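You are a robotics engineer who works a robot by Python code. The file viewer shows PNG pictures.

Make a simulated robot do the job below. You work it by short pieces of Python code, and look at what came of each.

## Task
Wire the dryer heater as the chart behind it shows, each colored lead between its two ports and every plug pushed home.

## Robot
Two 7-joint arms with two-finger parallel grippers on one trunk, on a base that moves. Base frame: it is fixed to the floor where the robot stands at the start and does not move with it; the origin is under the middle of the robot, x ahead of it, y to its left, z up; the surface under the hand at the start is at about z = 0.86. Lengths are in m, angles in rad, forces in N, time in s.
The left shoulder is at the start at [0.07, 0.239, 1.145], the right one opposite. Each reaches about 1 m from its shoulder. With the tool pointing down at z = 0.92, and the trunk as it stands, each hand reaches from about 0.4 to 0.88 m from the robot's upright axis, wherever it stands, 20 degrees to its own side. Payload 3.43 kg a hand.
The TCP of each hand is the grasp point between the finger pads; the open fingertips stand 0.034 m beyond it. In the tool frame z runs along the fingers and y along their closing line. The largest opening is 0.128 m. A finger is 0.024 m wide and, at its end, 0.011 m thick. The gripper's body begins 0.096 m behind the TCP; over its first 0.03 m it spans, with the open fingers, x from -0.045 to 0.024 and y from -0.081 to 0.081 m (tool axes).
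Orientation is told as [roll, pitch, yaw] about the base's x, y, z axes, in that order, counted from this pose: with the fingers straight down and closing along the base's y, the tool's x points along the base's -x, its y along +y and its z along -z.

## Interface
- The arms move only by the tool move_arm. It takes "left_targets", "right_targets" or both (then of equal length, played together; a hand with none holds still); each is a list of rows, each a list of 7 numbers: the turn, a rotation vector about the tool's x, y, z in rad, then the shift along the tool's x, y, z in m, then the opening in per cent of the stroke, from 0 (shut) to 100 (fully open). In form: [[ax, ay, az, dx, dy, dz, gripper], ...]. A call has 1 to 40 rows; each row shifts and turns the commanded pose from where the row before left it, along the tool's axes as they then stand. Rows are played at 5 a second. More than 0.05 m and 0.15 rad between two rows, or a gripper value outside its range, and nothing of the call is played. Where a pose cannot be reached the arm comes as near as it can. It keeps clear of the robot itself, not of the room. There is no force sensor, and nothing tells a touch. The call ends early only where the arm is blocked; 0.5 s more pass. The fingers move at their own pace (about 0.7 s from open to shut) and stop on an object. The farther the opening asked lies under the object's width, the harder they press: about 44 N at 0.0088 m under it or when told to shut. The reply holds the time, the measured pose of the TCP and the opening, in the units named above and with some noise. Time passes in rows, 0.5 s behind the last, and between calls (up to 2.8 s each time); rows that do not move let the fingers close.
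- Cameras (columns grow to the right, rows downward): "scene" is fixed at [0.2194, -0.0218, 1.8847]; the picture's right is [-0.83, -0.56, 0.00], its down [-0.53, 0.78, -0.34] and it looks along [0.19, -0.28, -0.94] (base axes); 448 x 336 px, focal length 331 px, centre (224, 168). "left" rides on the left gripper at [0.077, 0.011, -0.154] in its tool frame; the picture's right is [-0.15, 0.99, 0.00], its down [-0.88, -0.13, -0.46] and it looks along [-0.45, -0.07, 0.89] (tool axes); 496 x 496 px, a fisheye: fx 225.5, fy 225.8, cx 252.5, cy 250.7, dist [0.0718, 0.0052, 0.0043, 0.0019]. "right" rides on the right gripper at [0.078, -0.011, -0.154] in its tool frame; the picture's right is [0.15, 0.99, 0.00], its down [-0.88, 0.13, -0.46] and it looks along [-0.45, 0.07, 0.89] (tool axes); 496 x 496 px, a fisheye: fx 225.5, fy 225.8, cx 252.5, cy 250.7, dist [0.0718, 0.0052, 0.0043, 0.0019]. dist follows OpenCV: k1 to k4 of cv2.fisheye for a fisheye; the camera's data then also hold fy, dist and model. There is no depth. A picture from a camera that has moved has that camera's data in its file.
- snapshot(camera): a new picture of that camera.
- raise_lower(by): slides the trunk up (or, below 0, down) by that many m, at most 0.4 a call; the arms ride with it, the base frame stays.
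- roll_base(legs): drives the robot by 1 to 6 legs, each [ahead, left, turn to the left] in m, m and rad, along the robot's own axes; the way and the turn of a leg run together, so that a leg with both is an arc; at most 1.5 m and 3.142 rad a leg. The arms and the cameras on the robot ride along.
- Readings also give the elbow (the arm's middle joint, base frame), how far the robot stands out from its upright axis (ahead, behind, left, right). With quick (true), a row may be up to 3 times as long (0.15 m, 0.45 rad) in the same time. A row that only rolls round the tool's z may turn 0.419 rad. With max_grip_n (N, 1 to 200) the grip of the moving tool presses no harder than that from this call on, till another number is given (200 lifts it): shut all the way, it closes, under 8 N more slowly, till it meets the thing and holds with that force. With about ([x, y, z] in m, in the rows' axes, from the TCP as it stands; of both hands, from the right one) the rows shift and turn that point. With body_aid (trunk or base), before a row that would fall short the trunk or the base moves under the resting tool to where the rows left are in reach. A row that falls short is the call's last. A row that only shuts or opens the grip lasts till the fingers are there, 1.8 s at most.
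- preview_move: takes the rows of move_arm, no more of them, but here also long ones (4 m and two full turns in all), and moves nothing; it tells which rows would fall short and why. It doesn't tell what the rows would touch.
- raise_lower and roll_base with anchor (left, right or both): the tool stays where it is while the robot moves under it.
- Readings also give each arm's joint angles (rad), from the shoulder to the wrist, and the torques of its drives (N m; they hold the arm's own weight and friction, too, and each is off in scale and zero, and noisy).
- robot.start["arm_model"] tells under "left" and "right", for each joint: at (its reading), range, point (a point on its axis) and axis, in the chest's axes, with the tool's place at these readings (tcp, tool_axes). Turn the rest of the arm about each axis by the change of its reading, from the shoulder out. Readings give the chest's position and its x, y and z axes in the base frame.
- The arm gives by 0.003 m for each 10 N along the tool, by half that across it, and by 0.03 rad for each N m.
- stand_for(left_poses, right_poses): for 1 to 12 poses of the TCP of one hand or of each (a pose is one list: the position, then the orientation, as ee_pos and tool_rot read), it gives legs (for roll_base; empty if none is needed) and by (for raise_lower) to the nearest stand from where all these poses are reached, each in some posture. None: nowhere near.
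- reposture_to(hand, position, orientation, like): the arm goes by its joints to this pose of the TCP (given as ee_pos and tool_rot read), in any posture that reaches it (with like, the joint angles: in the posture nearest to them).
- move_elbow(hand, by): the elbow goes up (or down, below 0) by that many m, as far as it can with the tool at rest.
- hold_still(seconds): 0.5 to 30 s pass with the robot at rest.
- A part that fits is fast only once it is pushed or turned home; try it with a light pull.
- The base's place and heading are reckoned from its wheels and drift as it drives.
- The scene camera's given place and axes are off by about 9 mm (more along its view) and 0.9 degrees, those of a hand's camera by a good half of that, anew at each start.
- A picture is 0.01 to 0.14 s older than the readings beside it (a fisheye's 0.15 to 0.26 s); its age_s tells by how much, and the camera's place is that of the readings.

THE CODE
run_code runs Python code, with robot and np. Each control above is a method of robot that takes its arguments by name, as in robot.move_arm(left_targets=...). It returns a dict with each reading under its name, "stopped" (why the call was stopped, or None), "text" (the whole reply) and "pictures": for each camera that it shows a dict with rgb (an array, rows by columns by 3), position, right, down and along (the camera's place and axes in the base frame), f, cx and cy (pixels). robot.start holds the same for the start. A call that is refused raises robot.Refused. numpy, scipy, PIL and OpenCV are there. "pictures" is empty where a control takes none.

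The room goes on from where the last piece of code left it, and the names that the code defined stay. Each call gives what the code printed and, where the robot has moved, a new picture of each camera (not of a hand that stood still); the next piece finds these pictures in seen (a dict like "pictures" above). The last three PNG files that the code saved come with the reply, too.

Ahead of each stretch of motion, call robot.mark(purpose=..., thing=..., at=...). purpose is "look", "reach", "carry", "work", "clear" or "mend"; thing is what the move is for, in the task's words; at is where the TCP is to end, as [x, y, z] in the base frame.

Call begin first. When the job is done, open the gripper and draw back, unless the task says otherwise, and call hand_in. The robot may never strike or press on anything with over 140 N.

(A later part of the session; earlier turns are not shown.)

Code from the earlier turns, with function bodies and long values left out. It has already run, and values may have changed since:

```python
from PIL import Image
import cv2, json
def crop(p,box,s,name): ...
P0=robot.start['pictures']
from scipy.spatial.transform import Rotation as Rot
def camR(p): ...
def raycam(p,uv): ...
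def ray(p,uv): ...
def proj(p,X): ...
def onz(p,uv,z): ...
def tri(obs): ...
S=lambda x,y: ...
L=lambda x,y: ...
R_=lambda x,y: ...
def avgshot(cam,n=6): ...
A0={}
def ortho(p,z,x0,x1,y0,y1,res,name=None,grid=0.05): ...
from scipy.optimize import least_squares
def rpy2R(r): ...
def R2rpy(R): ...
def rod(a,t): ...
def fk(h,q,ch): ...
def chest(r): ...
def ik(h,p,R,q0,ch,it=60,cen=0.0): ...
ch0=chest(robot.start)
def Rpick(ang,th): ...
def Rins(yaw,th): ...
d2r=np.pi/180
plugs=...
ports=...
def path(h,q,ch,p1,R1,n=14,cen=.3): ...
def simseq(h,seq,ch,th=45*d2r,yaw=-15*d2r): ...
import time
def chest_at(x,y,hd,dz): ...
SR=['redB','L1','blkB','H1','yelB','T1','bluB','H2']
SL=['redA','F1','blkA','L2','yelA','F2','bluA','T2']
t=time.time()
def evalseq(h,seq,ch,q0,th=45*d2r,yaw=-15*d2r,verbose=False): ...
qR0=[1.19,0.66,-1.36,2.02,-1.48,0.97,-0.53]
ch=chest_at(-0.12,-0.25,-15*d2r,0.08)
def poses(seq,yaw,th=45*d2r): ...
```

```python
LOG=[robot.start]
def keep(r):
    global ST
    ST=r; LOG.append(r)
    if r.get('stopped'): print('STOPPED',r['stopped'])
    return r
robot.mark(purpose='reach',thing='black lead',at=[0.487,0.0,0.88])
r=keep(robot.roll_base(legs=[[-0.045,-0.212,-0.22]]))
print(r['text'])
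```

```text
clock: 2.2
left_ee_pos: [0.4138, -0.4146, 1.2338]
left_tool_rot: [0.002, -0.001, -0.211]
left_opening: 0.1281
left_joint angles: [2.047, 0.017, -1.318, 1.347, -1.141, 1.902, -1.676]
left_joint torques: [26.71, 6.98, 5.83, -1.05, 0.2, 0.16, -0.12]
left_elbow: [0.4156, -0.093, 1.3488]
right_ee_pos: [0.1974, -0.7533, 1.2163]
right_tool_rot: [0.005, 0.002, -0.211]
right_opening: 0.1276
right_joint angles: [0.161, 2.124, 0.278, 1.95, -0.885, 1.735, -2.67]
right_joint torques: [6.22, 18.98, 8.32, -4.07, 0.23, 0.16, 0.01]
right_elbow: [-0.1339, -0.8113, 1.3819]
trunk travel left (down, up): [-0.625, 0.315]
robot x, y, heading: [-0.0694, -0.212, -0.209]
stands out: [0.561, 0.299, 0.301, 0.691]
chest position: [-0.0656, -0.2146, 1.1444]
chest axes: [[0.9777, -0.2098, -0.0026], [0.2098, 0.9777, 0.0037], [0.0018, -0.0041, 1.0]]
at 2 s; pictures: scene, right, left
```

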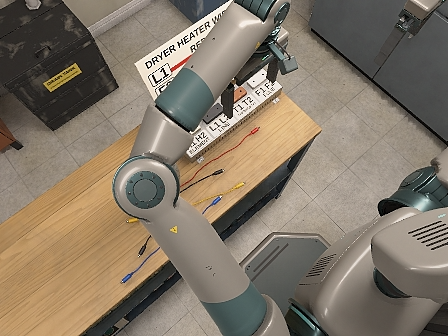

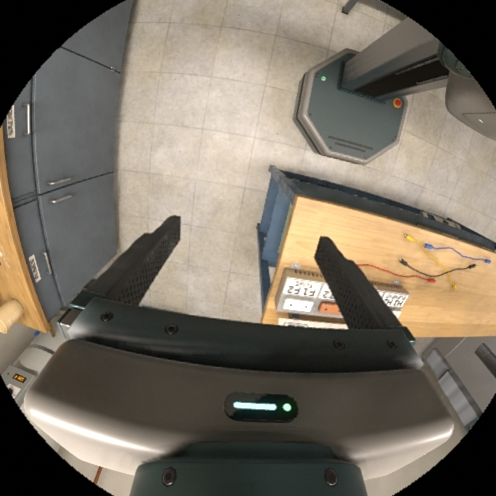

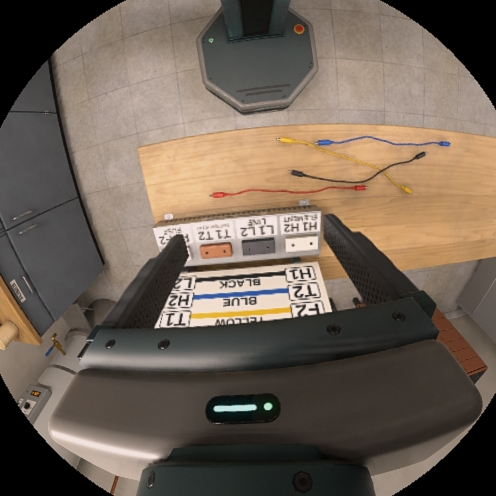

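```python
def pose(r,h): return np.array(r[h+'_ee_pos'],float),rpy2R(r[h+'_tool_rot'])
A1={c:avgshot(c,5)[0] for c in ['left','right']}
for h in ['left','right']:
    p,R=pose(ST,h); P=A1[h]
    print(h,R.T@(P['position']-p),R.T@camR(P))
def show(p,box,s,name,pts=(),lines=()):
    im=Image.fromarray(p['rgb']).crop(box); im=np.array(im.resize((int(im.width*s),int(im.height*s)),Image.BICUBIC))
    T=lambda uv:(int(round((uv[0]-box[0]+.5)*s-.5)),int(round((uv[1]-box[1]+.5)*s-.5)))
    for uv in pts: cv2.circle(im,T(uv),3,(0,255,0),1)
    for l in lines:
        for a,b in zip(l[:-1],l[1:]): cv2.line(im,T(a),T(b),(0,255,255),1)
    if name: Image.fromarray(im).save(name)
    return im
for h,PP,rr,nm in [('right',A1['right'],ST,'a.png'),('left',A0['left'],robot.start,'b.png')]:
    p,R=pose(rr,h); ls=[]
    for s in (-1,1):
        X=np.array([[-.012,s*.064,-.06],[-.012,s*.064,0],[-.012,s*.064,.034],[.012,s*.064,.034],[.012,s*.064,0],[.012,s*.064,-.06]])
        ls.append(proj(PP,p+X@R.T))
    q=dict(PP); q['rgb']=(255*(PP['rgb']/255.)**0.6).astype(np.uint8)
    show(q,(70,190,440,350),3.8,nm,lines=ls)
```

```text
left [ 0.0781  0.0117 -0.1529] [[-0.1458 -0.8815 -0.449 ]
 [ 0.9893 -0.1302 -0.0657]
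 [-0.0005 -0.4538  0.8911]]
right [ 0.0808 -0.0138 -0.155 ] [[ 0.1446 -0.8805 -0.4514]
 [ 0.9895  0.1295  0.0644]
 [ 0.0017 -0.456   0.89  ]]
at 2 s; pictures: a.png, b.png
```

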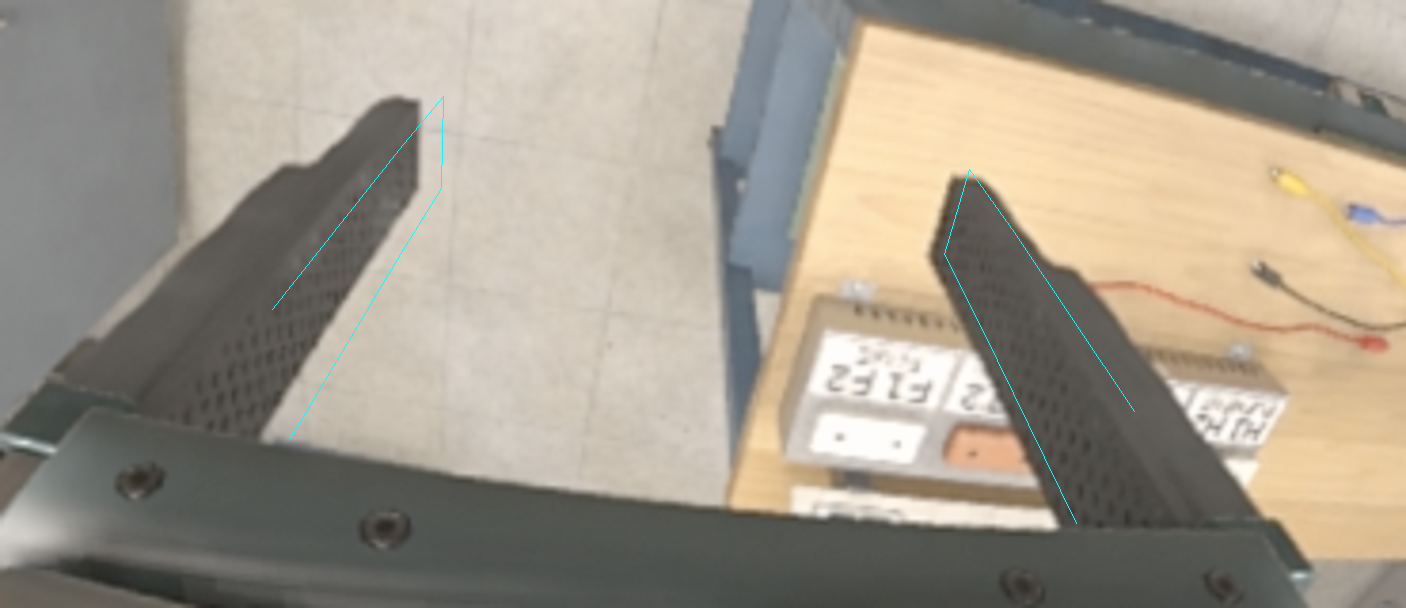

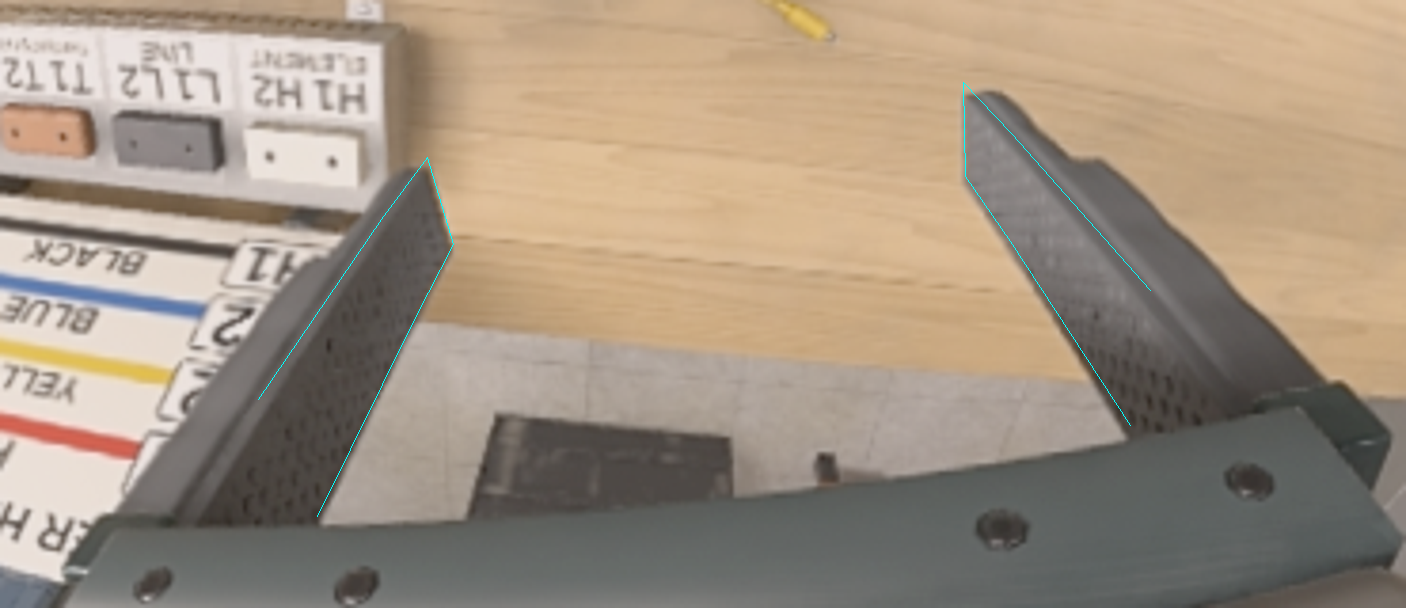

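```python
from scipy.interpolate import CubicSpline
from scipy.spatial.transform import RotationSpline
print(A0['left']['position'],P0['left']['position'],A0['right']['position'],P0['right']['position'])
print(A1['left']['position'],ST['pictures'].keys(),seen['left']['position'])
CMD={h:pose(ST,h) for h in ['left','right']}
GR={'left':100.,'right':100.}
def curve(p0,R0_,wps):
    ps=np.array([p0]+[w[0] for w in wps]); Rs=Rot.from_matrix(np.array([R0_]+[w[1] for w in wps]))
    d=[max(np.linalg.norm(ps[i+1]-ps[i])/0.045,(Rs[i].inv()*Rs[i+1]).magnitude()/0.135,1e-3) for i in range(len(wps))]
    t=np.r_[0,np.cumsum(d)]; T=t[-1]
    from scipy.interpolate import PchipInterpolator
    cs=PchipInterpolator(t/T,ps); rs=RotationSpline(t/T,Rs)
    return cs,rs,T
def ease(s,a=0.25):
    v=1/(1-a); return np.where(s<a,v*s*s/(2*a),np.where(s>1-a,1-v*(1-s)**2/(2*a),v*(s-a/2)))
def mkrows(h,wps,n,g=None,gspan=(0,1),a=0.2):
    p0,Rr=CMD[h]; cs,rs,T=curve(p0,Rr,wps); s=np.linspace(0,1,n+1); e=np.clip(ease(s,a) if n>2 else s,0,1)
    P=cs(e); Rs=rs(e).as_matrix(); rows=[]
    g1=GR[h] if g is None else g
    for i in range(n):
        f=np.clip((s[i+1]-gspan[0])/(gspan[1]-gspan[0]),0,1)
        rows.append([float(v) for v in np.r_[Rot.from_matrix(Rs[i].T@Rs[i+1]).as_rotvec(),Rs[i].T@(P[i+1]-P[i]),GR[h]+(g1-GR[h])*f]])
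    return rows,P,Rs
def okrows(rows):
    r=np.array(rows); return np.linalg.norm(r[:,:3],axis=1).max()<0.148 and np.linalg.norm(r[:,3:6],axis=1).max()<0.049
def plan(L=None,R=None,n=1,gL=None,gR=None,gspanL=(0,1),gspanR=(0,1)):
    while True:
        out={}
        for h,w,g,gs in [('left',L,gL,gspanL),('right',R,gR,gspanR)]:
            if w is not None: out[h]=mkrows(h,w,n,g,gs)
        if all(okrows(o[0]) for o in out.values()): return out
        n+=1
def preview(pl):
    r=robot.preview_move(**{h+'_targets':o[0] for h,o in pl.items()}); print(len(list(pl.values())[0][0]),'rows:',r['text']); return r
def run(pl,**kw):
    r=keep(robot.move_arm(**{h+'_targets':o[0] for h,o in pl.items()},**kw))
    for h,o in pl.items():
        CMD[h]=(o[1][-1],o[2][-1]); GR[h]=o[0][-1][6]
        p,R=pose(r,h); print(h,'pos',p,'err mm',(1000*(p-CMD[h][0])).round(1),'rot err',Rot.from_matrix(R@CMD[h][1].T).as_rotvec().round(4),'open',r[h+'_opening'],'q',np.round(r[h+'_joint angles'],2),'elbow',r[h+'_elbow'])
    return r
TH=45*d2r
pl=plan(L=[(np.array([0.50,0.18,1.08]),Rpick(-112*d2r,TH))],
        R=[(np.array([0.475,-0.075,0.99]),Rpick(100*d2r,TH))])
r=preview(pl); print(r.keys())
```

```text
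[ 0.4366 -0.0848  1.3863] [ 0.4366 -0.0848  1.3863] [ 0.2924 -0.4875  1.3723] [ 0.2924 -0.4875  1.3723]
[ 0.3397 -0.3871  1.3866] dict_keys([]) [ 0.3397 -0.3871  1.3866]
20 rows: right hand would fall short: row 12, 13, 14, 15, 16, 17, 18, 19, 20 (row 12: joint 1, 2 at its end (1 is at the shoulder); short by 0.01 m and 0.017 rad; another posture of the arm reaches the last pose; with body_aid the robot looks for a place from which the rows are in reach)
dict_keys(['stopped', 'text', 'right hand would fall short', 'pictures'])
at 2 s; pictures: scene
```

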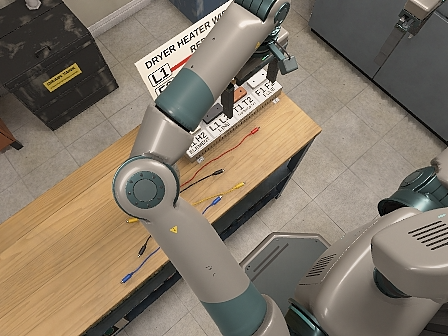

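```python
ch=chest(ST)
qn=np.array(ST['right_joint angles'])
qB,e=ik('right',np.array([0.487,0.0,0.88]),Rpick(100*d2r,TH),qR0,ch,cen=.5); print(qB,e,fk('right',qB,ch)[2][3])
pv=np.array([0.31,-0.62,1.10]); Rv=Rpick(125*d2r,20*d2r)
qv,w,mm,mj=path('right',qB,ch,pv,Rv,n=14,cen=.3); print(qv,w,mm,fk('right',qv,ch)[2][3])
for s in np.linspace(0,1,7):
    x,R,P,_=fk('right',qn+(qv-qn)*s,ch); print(x,R[:,2],P[3])
print(R2rpy(Rv))
```

```text
[ 1.2911 -0.1142 -1.4532  1.3219 -1.4207  0.9887 -0.6717] 2.904215659572422e-09 [ 0.3642 -0.4661  1.0319]
[ 2.0204  1.0821 -1.6643  1.9205 -0.9112  1.7577 -1.4609] 6.591842481585227e-10 0.24947857829741382 [ 0.0772 -0.859   1.241 ]
[ 0.1923 -0.7503  1.2189] [ 0.0024  0.0025 -1.    ] [-0.1321 -0.8111  1.3785]
[ 0.163  -0.7822  1.1726] [ 0.0727  0.1938 -0.9783] [-0.1753 -0.8412  1.2987]
[ 0.1708 -0.7796  1.1205] [ 0.103   0.3731 -0.9221] [-0.17   -0.866   1.2191]
[ 0.2066 -0.7488  1.0839] [ 0.0668  0.4979 -0.8646] [-0.1228 -0.8833  1.1627]
[ 0.2511 -0.7015  1.0713] [-0.0244  0.5328 -0.8459] [-0.0509 -0.8898  1.1458]
[ 0.2879 -0.6531  1.079 ] [-0.1273  0.4582 -0.8796] [ 0.0231 -0.8825  1.1738]
[ 0.31 -0.62  1.1 ] [-0.1962  0.2801 -0.9397] [ 0.0772 -0.859   1.241 ]
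[-0.      0.3491 -0.9599]
at 2 s; pictures: none, as the robot has not moved
```

```python
robot.mark(purpose='reach',thing='black lead, left plug',at=[0.487,0.0,0.88])
r=keep(robot.reposture_to(hand='right',position=[float(v) for v in pv],orientation=[float(v) for v in R2rpy(Rv)],like=[float(v) for v in qv]))
print(r['text'])
CMD['right']=(pv.copy(),Rv.copy())
VIEWS=[]
def grab(tag,cams=('left','right'),n=4):
    out={}
    for c in cams:
        p,_=avgshot(c,n); p['cam']=c; p['tag']=tag; p['st']={k:v for k,v in ST.items() if k!='pictures'}; p['cmd']=CMD.get(c)
        out[c]=p; VIEWS.append(p); p['i']=len(VIEWS)-1
        if c!='scene':
            pp,R=pose(ST,c); print(p['i'],c,'cam in read tool',R.T@(p['position']-pp),'in cmd tool',CMD[c][1].T@(p['position']-CMD[c][0]))
    return out
for tag,A,st in [('start',A0,robot.start),('rolled',A1,LOG[1])]:
    for c in ['left','right']:
        A[c].update(cam=c,tag=tag,st=st,i=len(VIEWS)); VIEWS.append(A[c])
V=grab('via0')
pl=plan(L=[(np.array([0.50,0.18,1.08]),Rpick(-112*d2r,TH))],
        R=[(np.array([0.475,-0.075,0.99]),Rpick(100*d2r,TH))])
r=preview(pl)
```

```text
clock: 8.4
left_ee_pos: [0.4154, -0.4118, 1.2334]
left_tool_rot: [0.0, 0.001, -0.209]
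left_opening: 0.1281
left_joint angles: [2.051, 0.017, -1.323, 1.353, -1.134, 1.897, -1.674]
left_joint torques: [27.21, 5.94, 5.99, -1.08, 0.26, 0.1, -0.04]
left_elbow: [0.4152, -0.0933, 1.3496]
right_ee_pos: [0.3105, -0.6204, 1.1002]
right_tool_rot: [0.003, 0.349, -0.957]
right_opening: 0.1276
right_joint angles: [1.948, 1.093, -1.555, 1.939, -0.923, 1.792, -1.424]
right_joint torques: [19.13, -6.64, 9.47, -1.71, 0.73, 0.04, 0.04]
right_elbow: [0.0815, -0.86, 1.2302]
trunk travel left (down, up): [-0.625, 0.315]
robot x, y, heading: [-0.0693, -0.2119, -0.209]
stands out: [0.576, 0.299, 0.303, 0.681]
chest position: [-0.0628, -0.2124, 1.1437]
chest axes: [[0.9779, -0.2091, -0.0038], [0.2091, 0.9779, 0.0019], [0.0034, -0.0027, 1.0]]
4 left cam in read tool [ 0.0778  0.0099 -0.1529] in cmd tool [ 0.0765  0.0131 -0.1527]
5 right cam in read tool [ 0.0779 -0.0121 -0.1541] in cmd tool [ 0.0774 -0.0124 -0.1544]
16 rows: every row is in reach
at 8 s; pictures: scene, right
```

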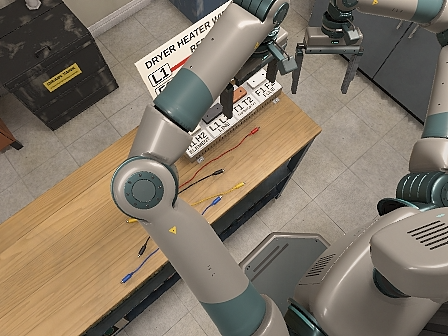

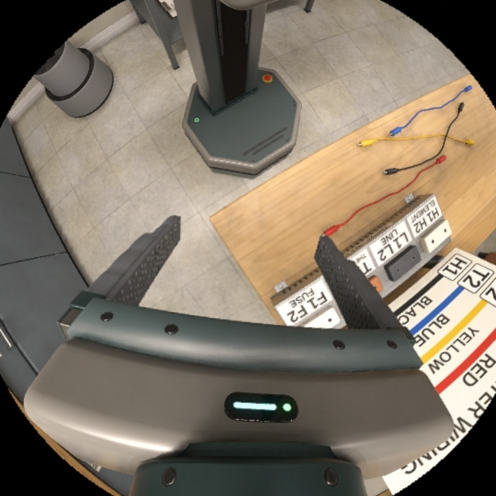

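```python
CMD['left']=((CMD['left'][0]+pose(ST,'left')[0])/2,Rot.from_matrix([CMD['left'][1],pose(ST,'left')[1]]).mean().as_matrix())
pl=plan(L=[(np.array([0.50,0.18,1.08]),Rpick(-112*d2r,TH))],
        R=[(np.array([0.45,-0.17,0.985]),Rpick(104*d2r,42*d2r))],gR=30,gL=30)
r=preview(pl)
if 'every row' in r['text']:
    r=run(pl); V=grab('via1')
```

```text
16 rows: every row is in reach
left pos [0.4993 0.1828 1.0807] err mm [-0.7  2.8  0.7] rot err [ 0.0017 -0.0022  0.0006] open 0.0381 q [ 1.78  1.41 -1.52  1.49 -0.75  1.81 -1.46] elbow [0.2332, 0.3998, 1.1684]
right pos [ 0.45   -0.1703  0.9838] err mm [ 0.  -0.3 -1.2] rot err [ 0.0037  0.0017 -0.0019] open 0.0379 q [ 1.65  0.28 -1.64  1.74 -1.02  0.92 -0.75] elbow [0.3426, -0.6306, 1.1823]
6 left cam in read tool [ 0.0787  0.0117 -0.1531] in cmd tool [ 0.0779  0.0136 -0.155 ]
7 right cam in read tool [ 0.0784 -0.013  -0.1535] in cmd tool [ 0.0768 -0.0131 -0.1531]
at 13 s; pictures: scene, right, left
```

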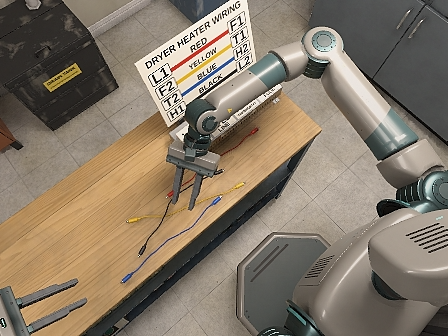

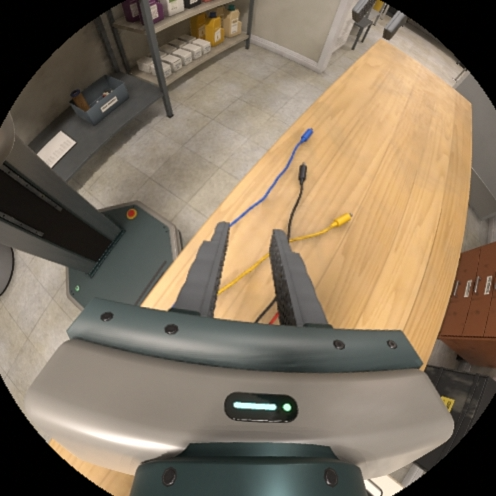

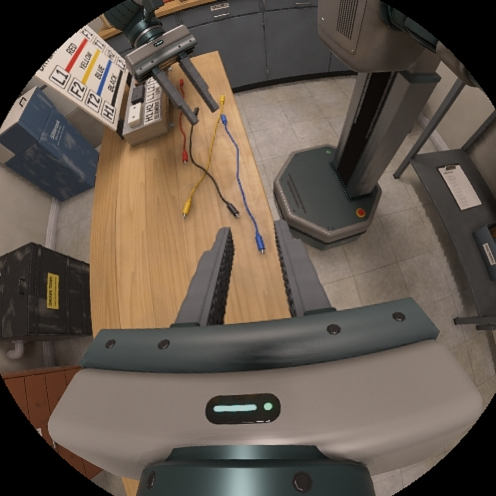

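```python
def tile(ims,name,cols=3):
    H=max(i.shape[0] for i in ims);W=max(i.shape[1] for i in ims);rows=(len(ims)+cols-1)//cols
    T=np.zeros((rows*H,cols*W,3),np.uint8)
    for k,i in enumerate(ims): T[k//cols*H:k//cols*H+i.shape[0],k%cols*W:k%cols*W+i.shape[1]]=i
    Image.fromarray(T).save(name)
def zoom(p,uv,hw=20,s=10,pts=(),lines=(),gam=1,label=''):
    u,v=int(round(uv[0])),int(round(uv[1])); box=(u-hw,v-hw,u+hw,v+hw)
    q=dict(p); 
    if gam!=1: q['rgb']=(255*(p['rgb']/255.)**gam).astype(np.uint8)
    im=show(q,box,s,None,pts,lines)
    st=5 if hw<=25 else 10
    for k in range(0,2*hw):
        if (box[0]+k)%st==0:
            x=int((k+.5)*s); im[:6,x]=(0,255,0)
            if (box[0]+k)%(2*st)==0: cv2.putText(im,str(box[0]+k),(x-12,18),0,.4,(0,255,0),1)
        if (box[1]+k)%st==0:
            y=int((k+.5)*s); im[y,:6]=(0,255,0)
            if (box[1]+k)%(2*st)==0: cv2.putText(im,str(box[1]+k),(8,y+4),0,.4,(0,255,0),1)
    if label: cv2.putText(im,label,(30,im.shape[0]-8),0,.5,(0,255,255),1)
    return im
ims=[]
for i in (7,6):
    for k in ('blkB','yelB','bluB'):
        ims.append(zoom(VIEWS[i],proj(VIEWS[i],np.r_[plugs[k][:2],0.857]),20,11,label=f'{i} {k}'))
tile(ims,'a.png')
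```

```text
at 13 s; pictures: a.png
```

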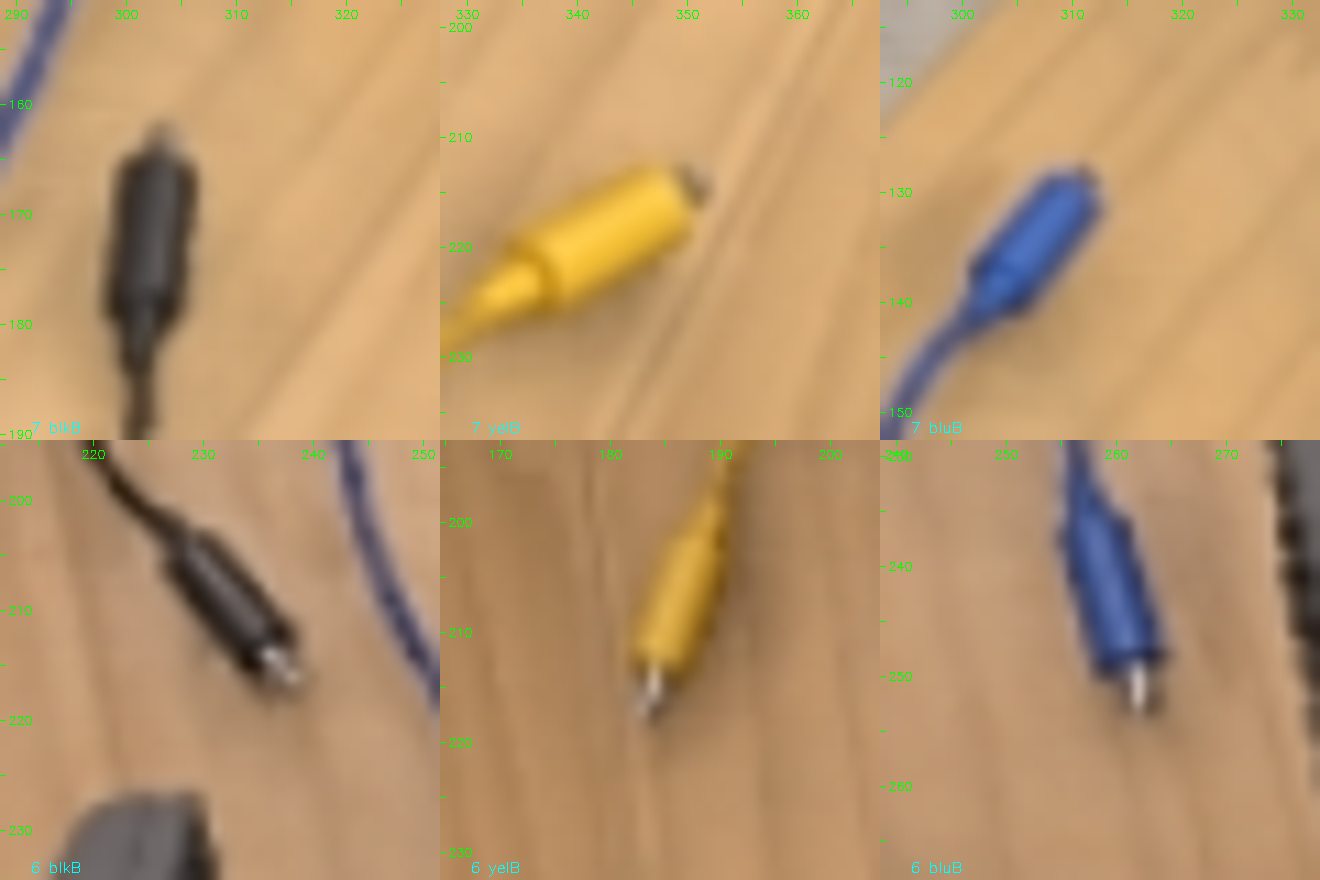

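```python
from scipy.spatial import ConvexHull
from scipy.special import erf
PL=dict(L=0.028,r=0.006,pin=0.008,rp=0.0022,rel=0.010)
def basis(a):
    a=a/np.linalg.norm(a); t=np.array([0,0,1.]) if abs(a[2])<0.9 else np.array([1.,0,0]); u=np.cross(a,t); u/=np.linalg.norm(u); return a,u,np.cross(a,u)
_an=np.linspace(0,2*np.pi,24,endpoint=False)
def circ(c,a,r):
    a,u,v=basis(a); return c+r*(np.cos(_an)[:,None]*u+np.sin(_an)[:,None]*v)
def hull(p,c,a,s0,r0,s1,r1):
    uv=proj(p,np.r_[circ(c+a*s0,a,r0),circ(c+a*s1,a,r1)]); return ConvexHull(uv)
def hd(H,xy): return (xy@H.equations[:,:2].T+H.equations[:,2]).max(1)
def outline(p,c,a,pl=None):
    pl=pl or PL; o=[]
    for H in [hull(p,c,a,-pl['L']/2,pl['r'],pl['L']/2,pl['r']),hull(p,c,a,pl['L']/2,pl['rp'],pl['L']/2+pl['pin'],pl['rp']),hull(p,c,a,-pl['L']/2,.004,-pl['L']/2-pl['rel'],.0025)]:
        v=H.points[H.vertices]; o.append(np.r_[v,v[:1]])
    return o
def plugres(p,c,a,xy,I,pl,sig=0.75):
    Hb=hull(p,c,a,-pl['L']/2,pl['r'],pl['L']/2,pl['r']); Hr=hull(p,c,a,-pl['L']/2,.004,-pl['L']/2-pl['rel'],.0025); Hc=hull(p,c,a,-pl['L']/2,.002,-pl['L']/2-.03,.002)
    Hp=hull(p,c,a,pl['L']/2,pl['rp'],pl['L']/2+pl['pin'],pl['rp'])
    f=lambda d,s=sig:0.5-0.5*erf(d/s/1.414)
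    db=hd(Hb,xy); al=f(np.minimum(np.minimum(db,hd(Hr,xy)),hd(Hc,xy))); ap=f(hd(Hp,xy))
    front=np.dot(p['position']-c,a)>pl['L']/2
    if front: al=al*(1-ap)
    else: ap=ap*(1-al)
    u0=proj(p,c); d=proj(p,c+a*.005)-u0; d/=np.linalg.norm(d); n=np.array([-d[1],d[0]]); w=pl['r']*p['f']/np.linalg.norm(c-p['position'])
    t=np.clip((xy-u0)@n/w,-1,1); bg=1-al-ap; dx=(xy-u0)/w/3
    B=np.stack([al,al*t,al*t*t,ap,bg,bg*dx[:,0],bg*dx[:,1]],1)
    co=np.linalg.lstsq(B,I,rcond=None)[0]
    return (B@co-I).ravel()
def patch(p,c,a,pl,m=3.5,excl=None):
    H=hull(p,c,a,-pl['L']/2-.003,pl['r'],pl['L']/2+.004,pl['r']); lo=np.floor(H.points.min(0)-m-1).astype(int); hi=np.ceil(H.points.max(0)+m+1).astype(int)
    lo=np.maximum(lo,0); hi=np.minimum(hi,[p['rgb'].shape[1],p['rgb'].shape[0]])
    X,Y=np.meshgrid(np.arange(lo[0],hi[0]),np.arange(lo[1],hi[1])); xy=np.stack([X.ravel(),Y.ravel()],1); xy=xy[hd(H,xy)<m]
    if excl is not None: xy=xy[~excl[xy[:,1],xy[:,0]]]
    I=p['rgbf'][xy[:,1],xy[:,0]].astype(float)
    Y_=I.mean(1,keepdims=True); I=np.c_[0.6*Y_,(I-Y_)]
    return xy.astype(float),I
def avec(ang,el=0): return np.array([np.cos(ang)*np.cos(el),np.sin(ang)*np.cos(el),np.sin(el)])
def fitplug(p,x,y,ang,z=0.857,size=False,search=0.010,excl=None):
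    pl=dict(PL); step=max(0.002,np.linalg.norm(np.r_[x,y,z]-p['position'])/225*1.2)
    if search:
        c=np.r_[x,y,z]; xy,I=patch(p,c,avec(ang),pl,m=3+search/step*1.2,excl=excl); best=None
        for dx in np.arange(-search,search+1e-6,step):
            for dy in np.arange(-search,search+1e-6,step):
                e=(plugres(p,c+[dx,dy,0],avec(ang),xy,I,pl,1.0)**2).sum()
                if best is None or e<best[0]: best=(e,x+dx,y+dy)
        x,y=best[1:]
    v=np.array([x*1000,y*1000,ang/d2r/3]+([pl['L']*1000,pl['r']*1000] if size else []))
    for it in range(2):
        xy,I=patch(p,np.r_[v[:2]/1000,z],avec(v[2]*3*d2r),pl,excl=excl)
        def f(w):
            w=w+v
            if size: pl['L'],pl['r']=w[3:]/1000
            return plugres(p,np.r_[w[:2]/1000,z],avec(w[2]*3*d2r),xy,I,pl)
        def jac(w):
            return np.stack([(f(w+e*.1)-f(w-e*.1))/.2 for e in np.eye(len(w))],1)
        s=least_squares(f,np.zeros(len(v)),jac,max_nfev=15); rms=np.sqrt((f(s.x)**2).mean()); v=v+s.x
    return np.r_[v[:2]/1000,z],v[2]*3*d2r,pl,rms
ims=[]
for i in (7,6):
    for k in ('blkB','yelB','bluB'):
        p=VIEWS[i]; c,an,pl,rms=fitplug(p,*plugs[k][:2],plugs[k][2]*d2r,size=True)
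        print(i,k,c,round(an/d2r,1),round(pl['L'],4),round(pl['r'],4),round(rms,1))
        ims.append(zoom(p,proj(p,c),20,11,lines=outline(p,c,avec(an),pl),label=f'{i} {k}'))
tile(ims,'a.png')
```

```text
7 blkB [0.4782 0.0158 0.857 ] 99.8 0.0249 0.0058 2.9
7 yelB [ 0.5596 -0.037   0.857 ] 50.0 0.0235 0.0067 3.6
7 bluB [0.4643 0.1016 0.857 ] 76.0 0.024 0.0064 4.7
6 blkB [0.481  0.0146 0.857 ] 98.7 0.0266 0.0055 4.0
6 yelB [ 0.5622 -0.0425  0.857 ] 50.9 0.0262 0.0066 3.8
6 bluB [0.468  0.1014 0.857 ] 76.4 0.0252 0.0059 4.8
at 13 s; pictures: a.png
```

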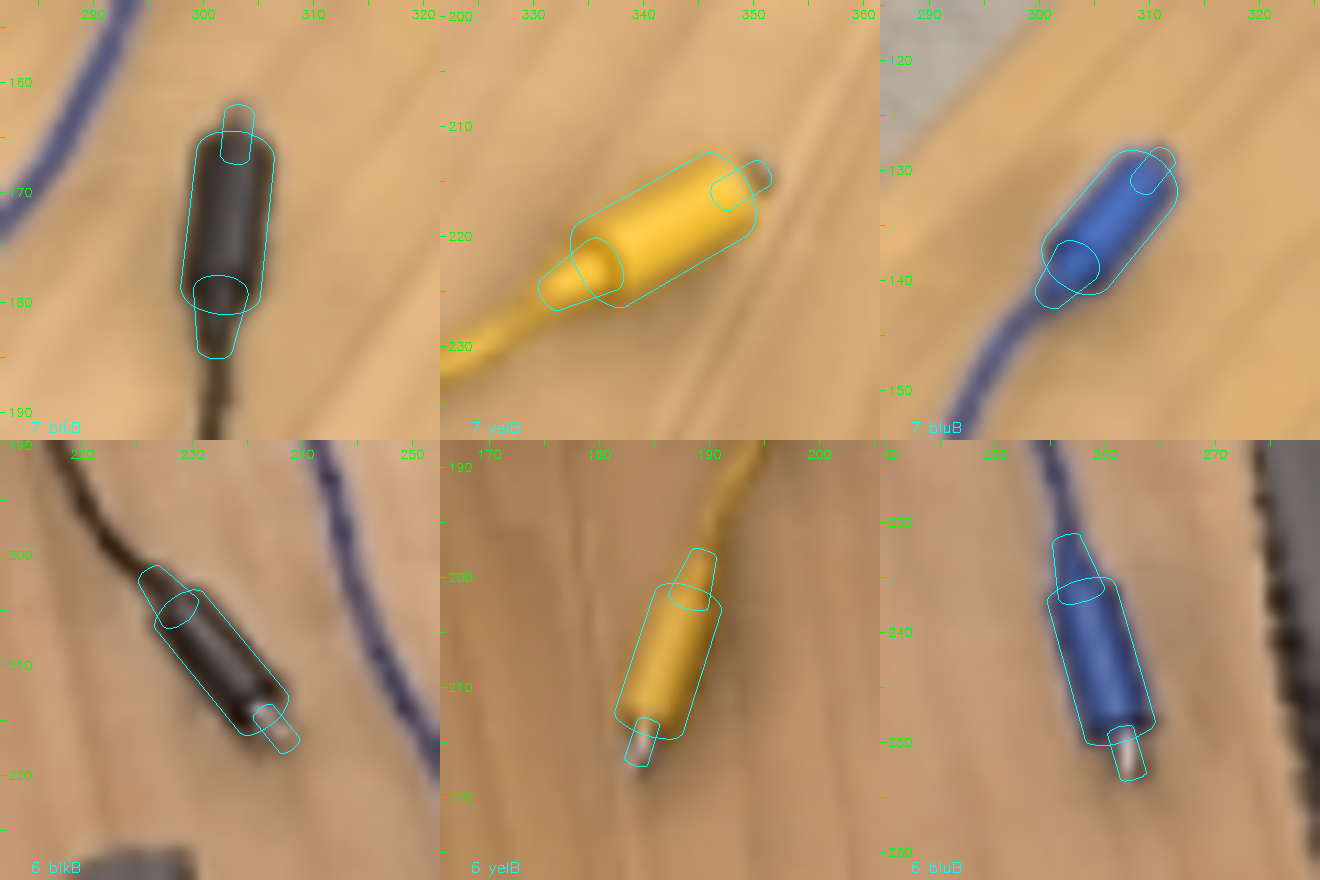

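```python
PL['L']=0.026
# nominal camera mounts
MNT={}
for h in ['left','right']:
    vs=[v for v in VIEWS if v['cam']==h]; ts=[];Rs=[]
    for v in vs:
        p,R=pose(v['st'],h); ts.append(R.T@(v['position']-p)); Rs.append(R.T@camR(v))
    MNT[h]=(np.mean(ts,0),Rot.from_matrix(Rs).mean().as_matrix()); print(h,MNT[h],(Rot.from_matrix(MNT[h][1]).inv()*Rot.from_matrix(Rs)).as_rotvec())
def toolcam(v,M=None):
    t,R=(M or MNT)[v['cam']]; q=dict(v); q['position']=t; q['right'],q['down'],q['along']=R.T; return q
ims=[]
for i in (0,6,3,7):
    v=VIEWS[i]; q=toolcam(v); o=v['st'][v['cam']+'_opening']/2
    for s in (-1,1):
        ims.append(zoom(v,proj(q,[0,s*o,.034]),20,9,gam=.6,label=f'{i} {s}'))
tile(ims,'a.png',4)
```

```text
left (array([ 0.0778,  0.0111, -0.1529]), array([[-0.1466, -0.8811, -0.4497],
       [ 0.9892, -0.1306, -0.0664],
       [-0.0002, -0.4546,  0.8907]])) [[ 0.0009 -0.0012  0.0002]
 [ 0.0009  0.0006 -0.0005]
 [-0.0003  0.0006 -0.0001]
 [-0.0015 -0.0001  0.0005]]
right (array([ 0.0791, -0.0129, -0.1541]), array([[ 0.1459, -0.8802, -0.4517],
       [ 0.9893,  0.1305,  0.0653],
       [ 0.0015, -0.4564,  0.8898]])) [[ 0.0004  0.0008  0.0017]
 [ 0.0004 -0.0008  0.0011]
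 [ 0.0003 -0.0006 -0.0015]
 [-0.0011  0.0005 -0.0013]]
at 13 s; pictures: a.png
```

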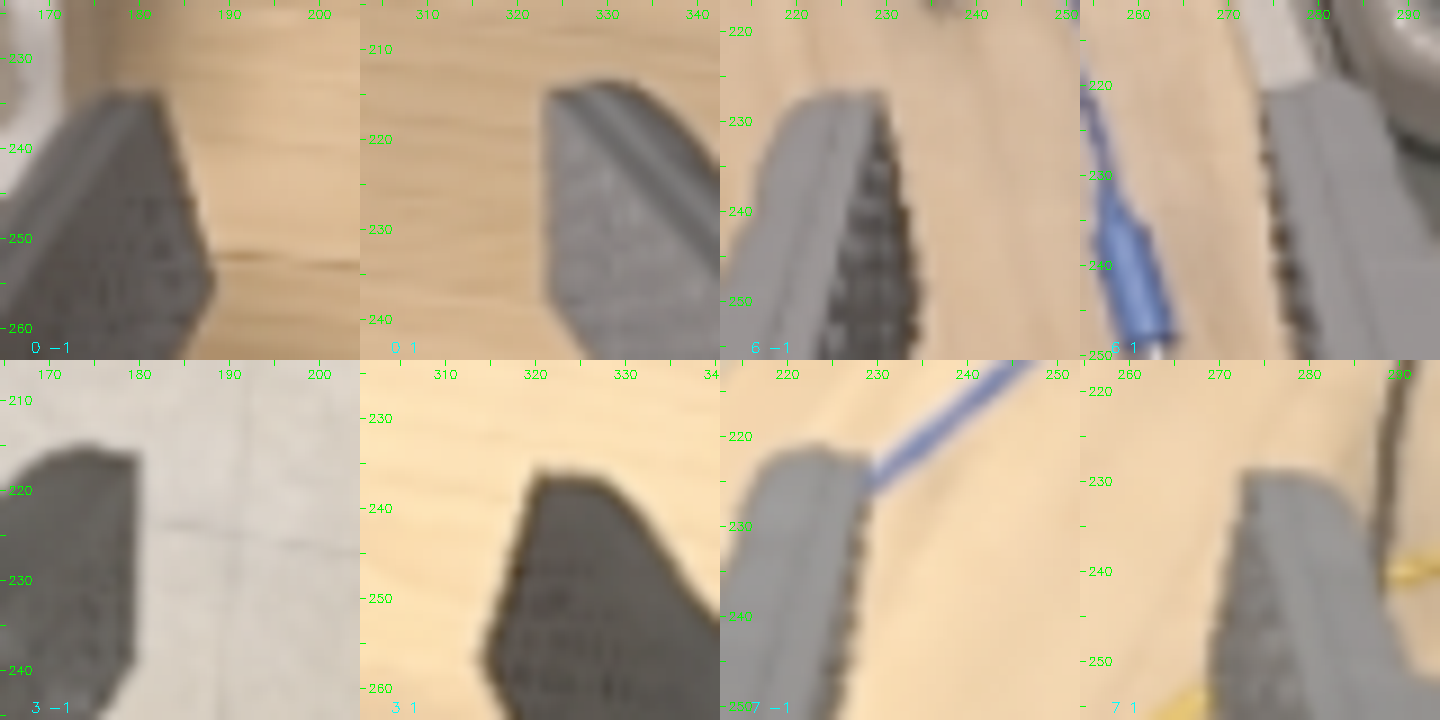

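```python
FC={'left':[((.012,-.064,.034),(182.6,233.6)),((-.012,-.064,.034),(188.7,255.6)),((.012,.064,.034),(323.0,214.6)),((-.012,.064,.034),(323.1,238.1)),((.012,-.0191,.034),(229.9,226.6)),((.012,.0191,.034),(273.4,220.6))],
'right':[((.012,-.064,.034),(180.2,215.8)),((-.012,-.064,.034),(179.9,239.2)),((.012,.064,.034),(319.9,235.8)),((-.012,.064,.034),(313.8,257.1)),((.012,-.019,.034),(229.8,222.2)),((.012,.019,.034),(272.4,228.4))]}
def findhole(p,X,sr=4):
    uv=proj(p,X); g=p['rgbf'].mean(2); u,v=np.round(uv).astype(int)
    rad=0.0028*p['f']/np.linalg.norm(X-p['position'])
    dog=cv2.GaussianBlur(g,(0,0),max(.7,rad*.6))/ (cv2.GaussianBlur(g,(0,0),max(1.3,rad*1.2))+5)
    w=dog[v-sr:v+sr+1,u-sr:u+sr+1]; j,i=np.unravel_index(w.argmin(),w.shape); u,v=u-sr+i,v-sr+j
    k=int(np.ceil(rad+1.5)); X_,Y_=np.meshgrid(np.arange(u-k,u+k+1),np.arange(v-k,v+k+1))
    J=np.stack([proj(p,X+[.001,0,0])-uv,proj(p,X+[0,.001,0])-uv],1); C=J@J.T*(1.3**2)+0.6*np.eye(2); Ci=np.linalg.inv(C)
    d0=np.stack([X_-u,Y_-v],-1); m=np.einsum('...i,ij,...j',d0,Ci,d0)<9
    def f(w):
        d=np.stack([X_-w[0],Y_-w[1]],-1); return (w[2]-w[3]*np.exp(-.5*np.einsum('...i,ij,...j',d,Ci,d))-g[Y_,X_])[m]
    s=least_squares(f,[u,v,np.median(g[Y_,X_]),30]); return s.x[:2],s.x[3]/s.x[2],np.sqrt((s.fun**2).mean())
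OBS=[] # (view, name, uv, sigma)
off=np.array([-0.007,-0.009])
vis={0:list(ports),1:['H1','H2','L1','L2','T1','T2'],2:['H1','H2','L1','L2','T1','T2'],3:['F1','F2','T2'],5:['H1','H2','L1','L2','F2']}
ims=[]
for i,ks in vis.items():
    for k in ks:
        X=np.r_[np.array(ports[k])+(off if i>1 else 0),0.921]; uv,c,e=findhole(VIEWS[i],X,3 if i<2 else 4)
        OBS.append([i,k,uv,0.25]); ims.append(zoom(VIEWS[i],uv,10,7,pts=[uv],label=f'{i}{k} {c:.2f}'))
tile(ims,'a.png',10)
visp={0:list(plugs),1:list(plugs),2:list(plugs),3:['blkA','yelA','bluA','blkB','bluB','redB'],5:['redA','redB','blkA','blkB','yelA','yelB','bluA','bluB'],6:['blkB','yelB','bluB','redB'],7:['blkB','yelB','bluB']}
ims=[]
for i,ks in visp.items():
    for k in ks:
        p=VIEWS[i]; c,an,pl,rms=fitplug(p,*(np.array(plugs[k][:2])+(off if i>1 else 0)),plugs[k][2]*d2r,search=0.009)
        OBS.append([i,k,proj(p,c),0.35]); ims.append(zoom(p,proj(p,c),12,6,lines=outline(p,c,avec(an),pl),label=f'{i}{k}'))
tile(ims,'b.png',10)
```

```text
at 13 s; pictures: a.png, b.png
```

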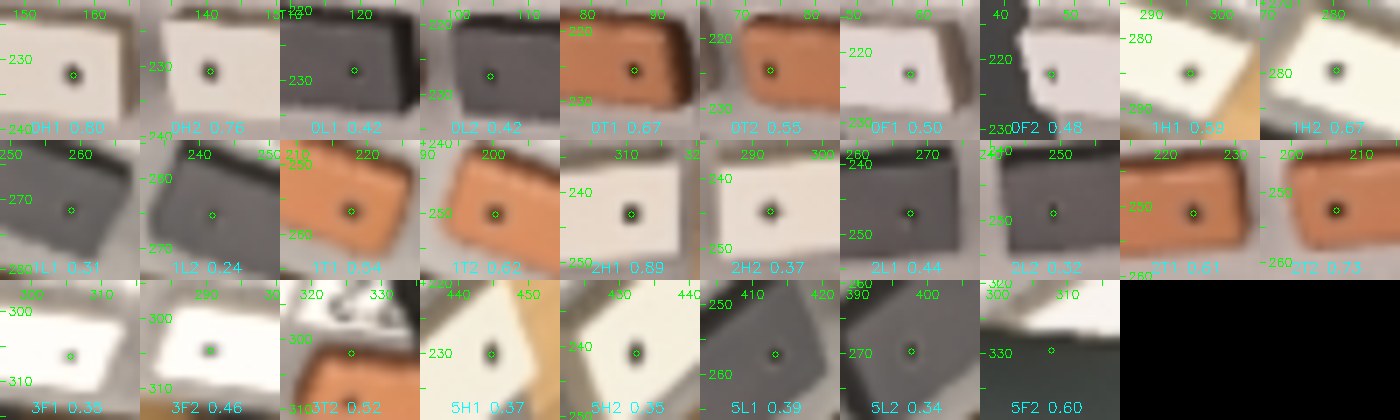

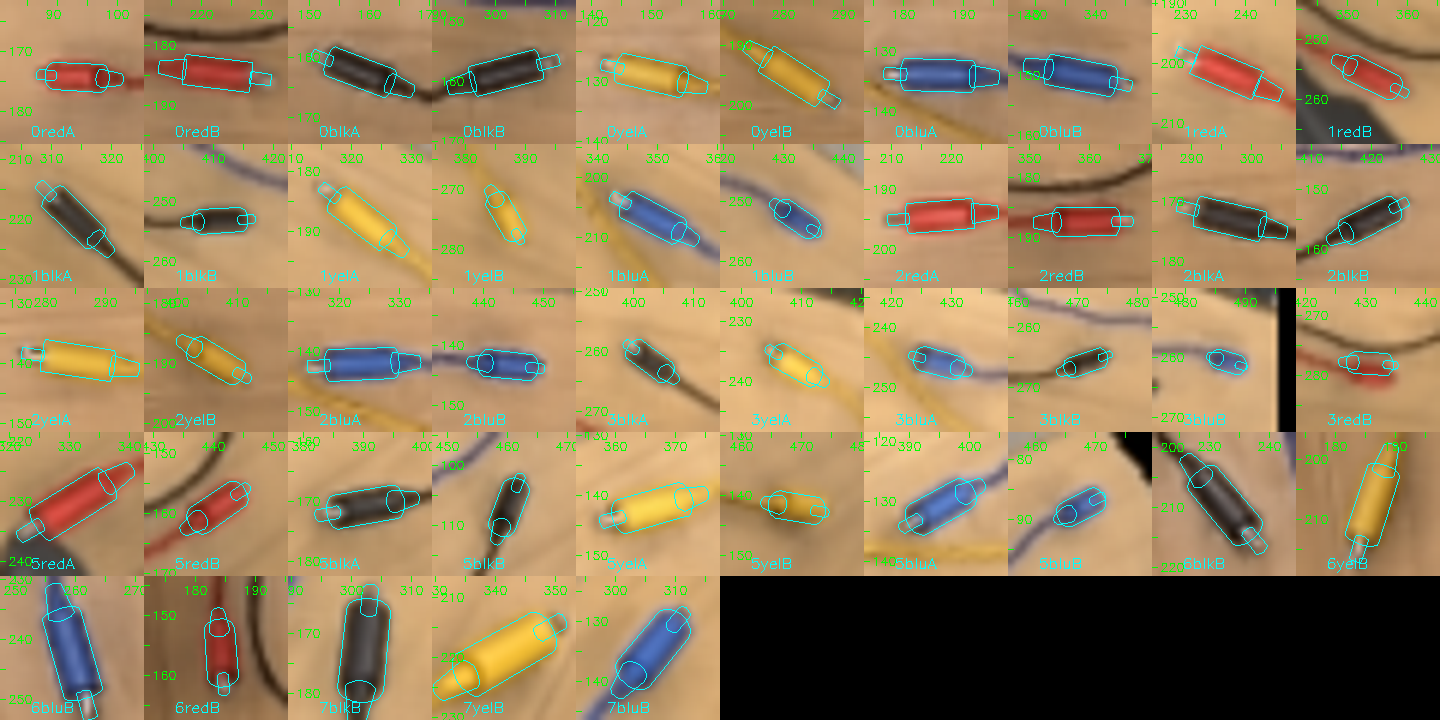

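```python
OBS=[o for o in OBS if (o[0],o[1]) not in [(3,'T2'),(5,'F2'),(3,'redB')]]
PT={k:np.r_[np.array(v)+off,0.921] for k,v in ports.items()}
PT.update({k:np.r_[np.array(v[:2])+off,0.857] for k,v in plugs.items()})
def toolpose(v,w=1.0):
    t,Rm=MNT[v['cam']]; R=camR(v)@Rm.T; R=Rot.from_matrix(R).as_matrix(); p=v['position']-R@t
    p2,R2=pose(v['st'],v['cam'])
    return w*p+(1-w)*p2,Rot.from_matrix([R,R2]).mean(weights=[w+1e-9,1-w+1e-9]).as_matrix()
def mkcam(v,p,R,M):
    t,Rm=M; q=dict(v); q['position']=p+R@t; q['right'],q['down'],q['along']=(R@Rm).T; q['tp']=p; q['tR']=R; return q
def rv2R(w):
    t=np.linalg.norm(w); return np.eye(3) if t<1e-12 else rod(w/t,t)
def BA(w=1.0,sp=0.0007,sr=0.0015,verbose=True,sfar=1):
    global CAL,ADJ,ZT,ZP
    names=sorted({o[1] for o in OBS}); vi=sorted({o[0] for o in OBS}); TP={i:toolpose(VIEWS[i],w) for i in vi}
    by={i:[o for o in OBS if o[0]==i] for i in vi}
    UV={i:np.array([o[2] for o in by[i]]) for i in vi}; SG={i:np.array([o[3] for o in by[i]])[:,None] for i in vi}; ID={i:[names.index(o[1]) for o in by[i]] for i in vi}
    X0=np.array([PT[n] for n in names]); nv=len(vi)
    isP=np.array([n in ports for n in names]); isT=np.array([n[:4] in plugs and not n.endswith('*') for n in names])
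    def unpack(x):
        M={h:(MNT[h][0]+x[6*j:6*j+3],rv2R(x[6*j+3:6*j+6])@MNT[h][1]) for j,h in enumerate(['left','right'])}
        b=x[12:15]; dv=x[17:17+6*nv].reshape(-1,6); X=X0+x[17+6*nv:].reshape(-1,3); C={}
        for j,i in enumerate(vi):
            p,R=TP[i]; p=p+dv[j,:3]; R=rv2R(dv[j,3:])@R
            if i<2: Rz=rv2R(np.array([0,0,b[2]])); p=Rz@p+[b[0],b[1],0]; R=Rz@R
            C[i]=mkcam(VIEWS[i],p,R,M[VIEWS[i]['cam']])
        return M,b,dv,X,C
    def f(x):
        M,b,dv,X,C=unpack(x); r=[((proj(C[i],X[ID[i]])-UV[i])/SG[i]).ravel() for i in vi]
        for h in M:
            q=mkcam(VIEWS[0],np.zeros(3),np.eye(3),M[h]); r.append(((proj(q,np.array([a for a,_ in FC[h]]))-np.array([a for _,a in FC[h]]))/0.5).ravel())
        r+=[x[0:3]/.003,x[3:6]/.006,x[6:9]/.003,x[9:12]/.006,b/.03,(dv[:,:3]/sp).ravel(),(dv[:,3:]/sr).ravel(),(X[isP,2]-.921-x[15])/.0001,(X[isT,2]-.857-x[16])/.0002,((X-X0)/.05).ravel()]
        return np.concatenate(r)
    s=least_squares(f,np.zeros(17+6*nv+3*len(names)),x_scale=1e-3,loss='soft_l1',f_scale=2,max_nfev=30)
    M,b,dv,X,C=unpack(s.x); CAL=M; ADJ=C; ZP=.921+s.x[15]; ZT=.857+s.x[16]
    cov=np.linalg.inv(s.jac.T@s.jac); sd=np.sqrt(np.diag(cov))
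    for n,x in zip(names,X): PT[n]=x
    print('cost',round(s.cost,1),'n',len(s.fun)-len(s.x),'ZP %.4f+-%.4f ZT %.4f+-%.4f'%(ZP,sd[15],ZT,sd[16]),'base',b)
    if verbose:
        print('mount L',s.x[:6],sd[:6]); print('mount R',s.x[6:12],sd[6:12])
        for j,i in enumerate(vi): print(i,VIEWS[i]['cam'],VIEWS[i]['tag'],(dv[j]*1000).round(1),'rms %.2f'%np.sqrt(((proj(C[i],X[ID[i]])-UV[i])**2).mean()))
    return s
for w in (0,.5): BA(w,verbose=False)
s=BA(1)
for k in PT: print(k,PT[k])
```

```text
cost 36.5 n 178 ZP 0.9264+-0.0010 ZT 0.8639+-0.0010 base [-0.0021 -0.0054  0.0022]
cost 36.2 n 178 ZP 0.9261+-0.0010 ZT 0.8636+-0.0010 base [-0.0026 -0.0059  0.0032]
cost 37.2 n 178 ZP 0.9257+-0.0010 ZT 0.8633+-0.0010 base [-0.0032 -0.0064  0.0042]
mount L [ 0.0022  0.0001  0.0005  0.0018 -0.003  -0.0042] [0.0006 0.0005 0.0006 0.0017 0.0025 0.0019]
mount R [ 0.0015  0.0024  0.0005 -0.0059  0.0063 -0.0046] [0.0006 0.0004 0.0007 0.0016 0.0024 0.0018]
0 left start [-0.1  0.4  0.5 -1.   0.3 -0.4] rms 0.14
1 right start [ 0.1 -0.4  0.3  0.1 -0.4 -0.1] rms 0.12
2 left rolled [ 0.3  1.3 -0.3  1.  -0.4  0.3] rms 0.10
3 right rolled [ 0.4  1.1  0.2 -0.4 -0.9  1.7] rms 0.18
5 right via0 [-1.  -2.1 -0.4  1.2  1.  -0.6] rms 0.20
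6 left via1 [ 0.1 -0.1 -0.2  0.4  0.1  0.2] rms 0.22
7 right via1 [ 0.  -0.6 -0.1 -0.1  0.3 -0.6] rms 0.29
H1 [ 0.5883 -0.334   0.9257]
H2 [ 0.5778 -0.3748  0.9257]
L1 [ 0.5632 -0.4305  0.9257]
L2 [ 0.5528 -0.4717  0.9257]
T1 [ 0.5382 -0.5278  0.9257]
T2 [ 0.5276 -0.5685  0.9257]
F1 [ 0.5129 -0.626   0.9257]
F2 [ 0.5024 -0.6667  0.9257]
redA [ 0.4231 -0.5014  0.8633]
redB [ 0.518  -0.171   0.8633]
blkA [ 0.4375 -0.3131  0.8633]
blkB [0.4817 0.0166 0.8632]
yelA [ 0.3581 -0.3137  0.8634]
yelB [ 0.5616 -0.0372  0.8633]
bluA [ 0.3889 -0.2324  0.8633]
bluB [0.4681 0.1023 0.8633]
at 13 s; pictures: none, as the robot has not moved
```

```python
s=BA(.5,verbose=False)
def calcam(v,w=.5):
    if v['i'] in ADJ: return ADJ[v['i']]
    p,R=toolpose(v,w); return mkcam(v,p,R,CAL[v['cam']])
KC=np.array([-.012,0,.034])
def grasp_pose(c,ang,th=TH,s=-0.0085,h=0.0047):
    R=Rpick(ang,th); K=c+avec(ang)*s-[0,0,h]; return K-R@KC,R
c,an,_,_=fitplug(calcam(VIEWS[7]),*PT['blkB'][:2],100*d2r,z=ZT,search=0); print(c,an/d2r)
pg,Rg=grasp_pose(PT['blkB'],an)
pl=plan(R=[(pg+[0,0,0.028]-0.012*avec(an),Rg)],gR=21,n=6)
r=preview(pl)
if 'every row' in r['text']:
    r=run(pl); V=grab('pre blkB')
    ims=[]
    for h in ('right','left'):
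        p=calcam(V[h]); c,an2,pl_,rms=fitplug(p,*PT['blkB'][:2],an,z=ZT,size=True,search=0); print(h,c,an2/d2r,pl_,rms)
        ims.append(zoom(p,proj(p,c),40,8,lines=outline(p,c,avec(an2),pl_)))
    tile(ims,'a.png',2)
```

```text
cost 36.2 n 178 ZP 0.9261+-0.0010 ZT 0.8636+-0.0010 base [-0.0026 -0.0059  0.0032]
[0.4818 0.0163 0.8636] 99.57513669772217
6 rows: every row is in reach
right pos [ 0.4865 -0.019   0.9183] err mm [-1.3 -0.1 -1.1] rot err [-0.0015  0.0005  0.0064] open 0.027 q [ 1.56 -0.05 -1.71  1.42 -1.08  0.77 -0.72] elbow [0.3799, -0.4921, 1.1337]
8 left cam in read tool [ 0.0786  0.0118 -0.1531] in cmd tool [ 0.0777  0.0139 -0.1551]
9 right cam in read tool [ 0.0785 -0.0129 -0.1555] in cmd tool [ 0.078  -0.0137 -0.1547]
right [0.4818 0.0189 0.8636] 99.07151506927671 {'L': np.float64(0.02502493507617025), 'r': np.float64(0.005754899652630625), 'pin': 0.008, 'rp': 0.0022, 'rel': 0.01} 3.4992166160579745
left [0.4816 0.0181 0.8636] 99.65106533474298 {'L': np.float64(0.02470766087579128), 'r': np.float64(0.005547553936348524), 'pin': 0.008, 'rp': 0.0022, 'rel': 0.01} 3.3424647609206817
at 15 s; pictures: scene, right, a.png
```

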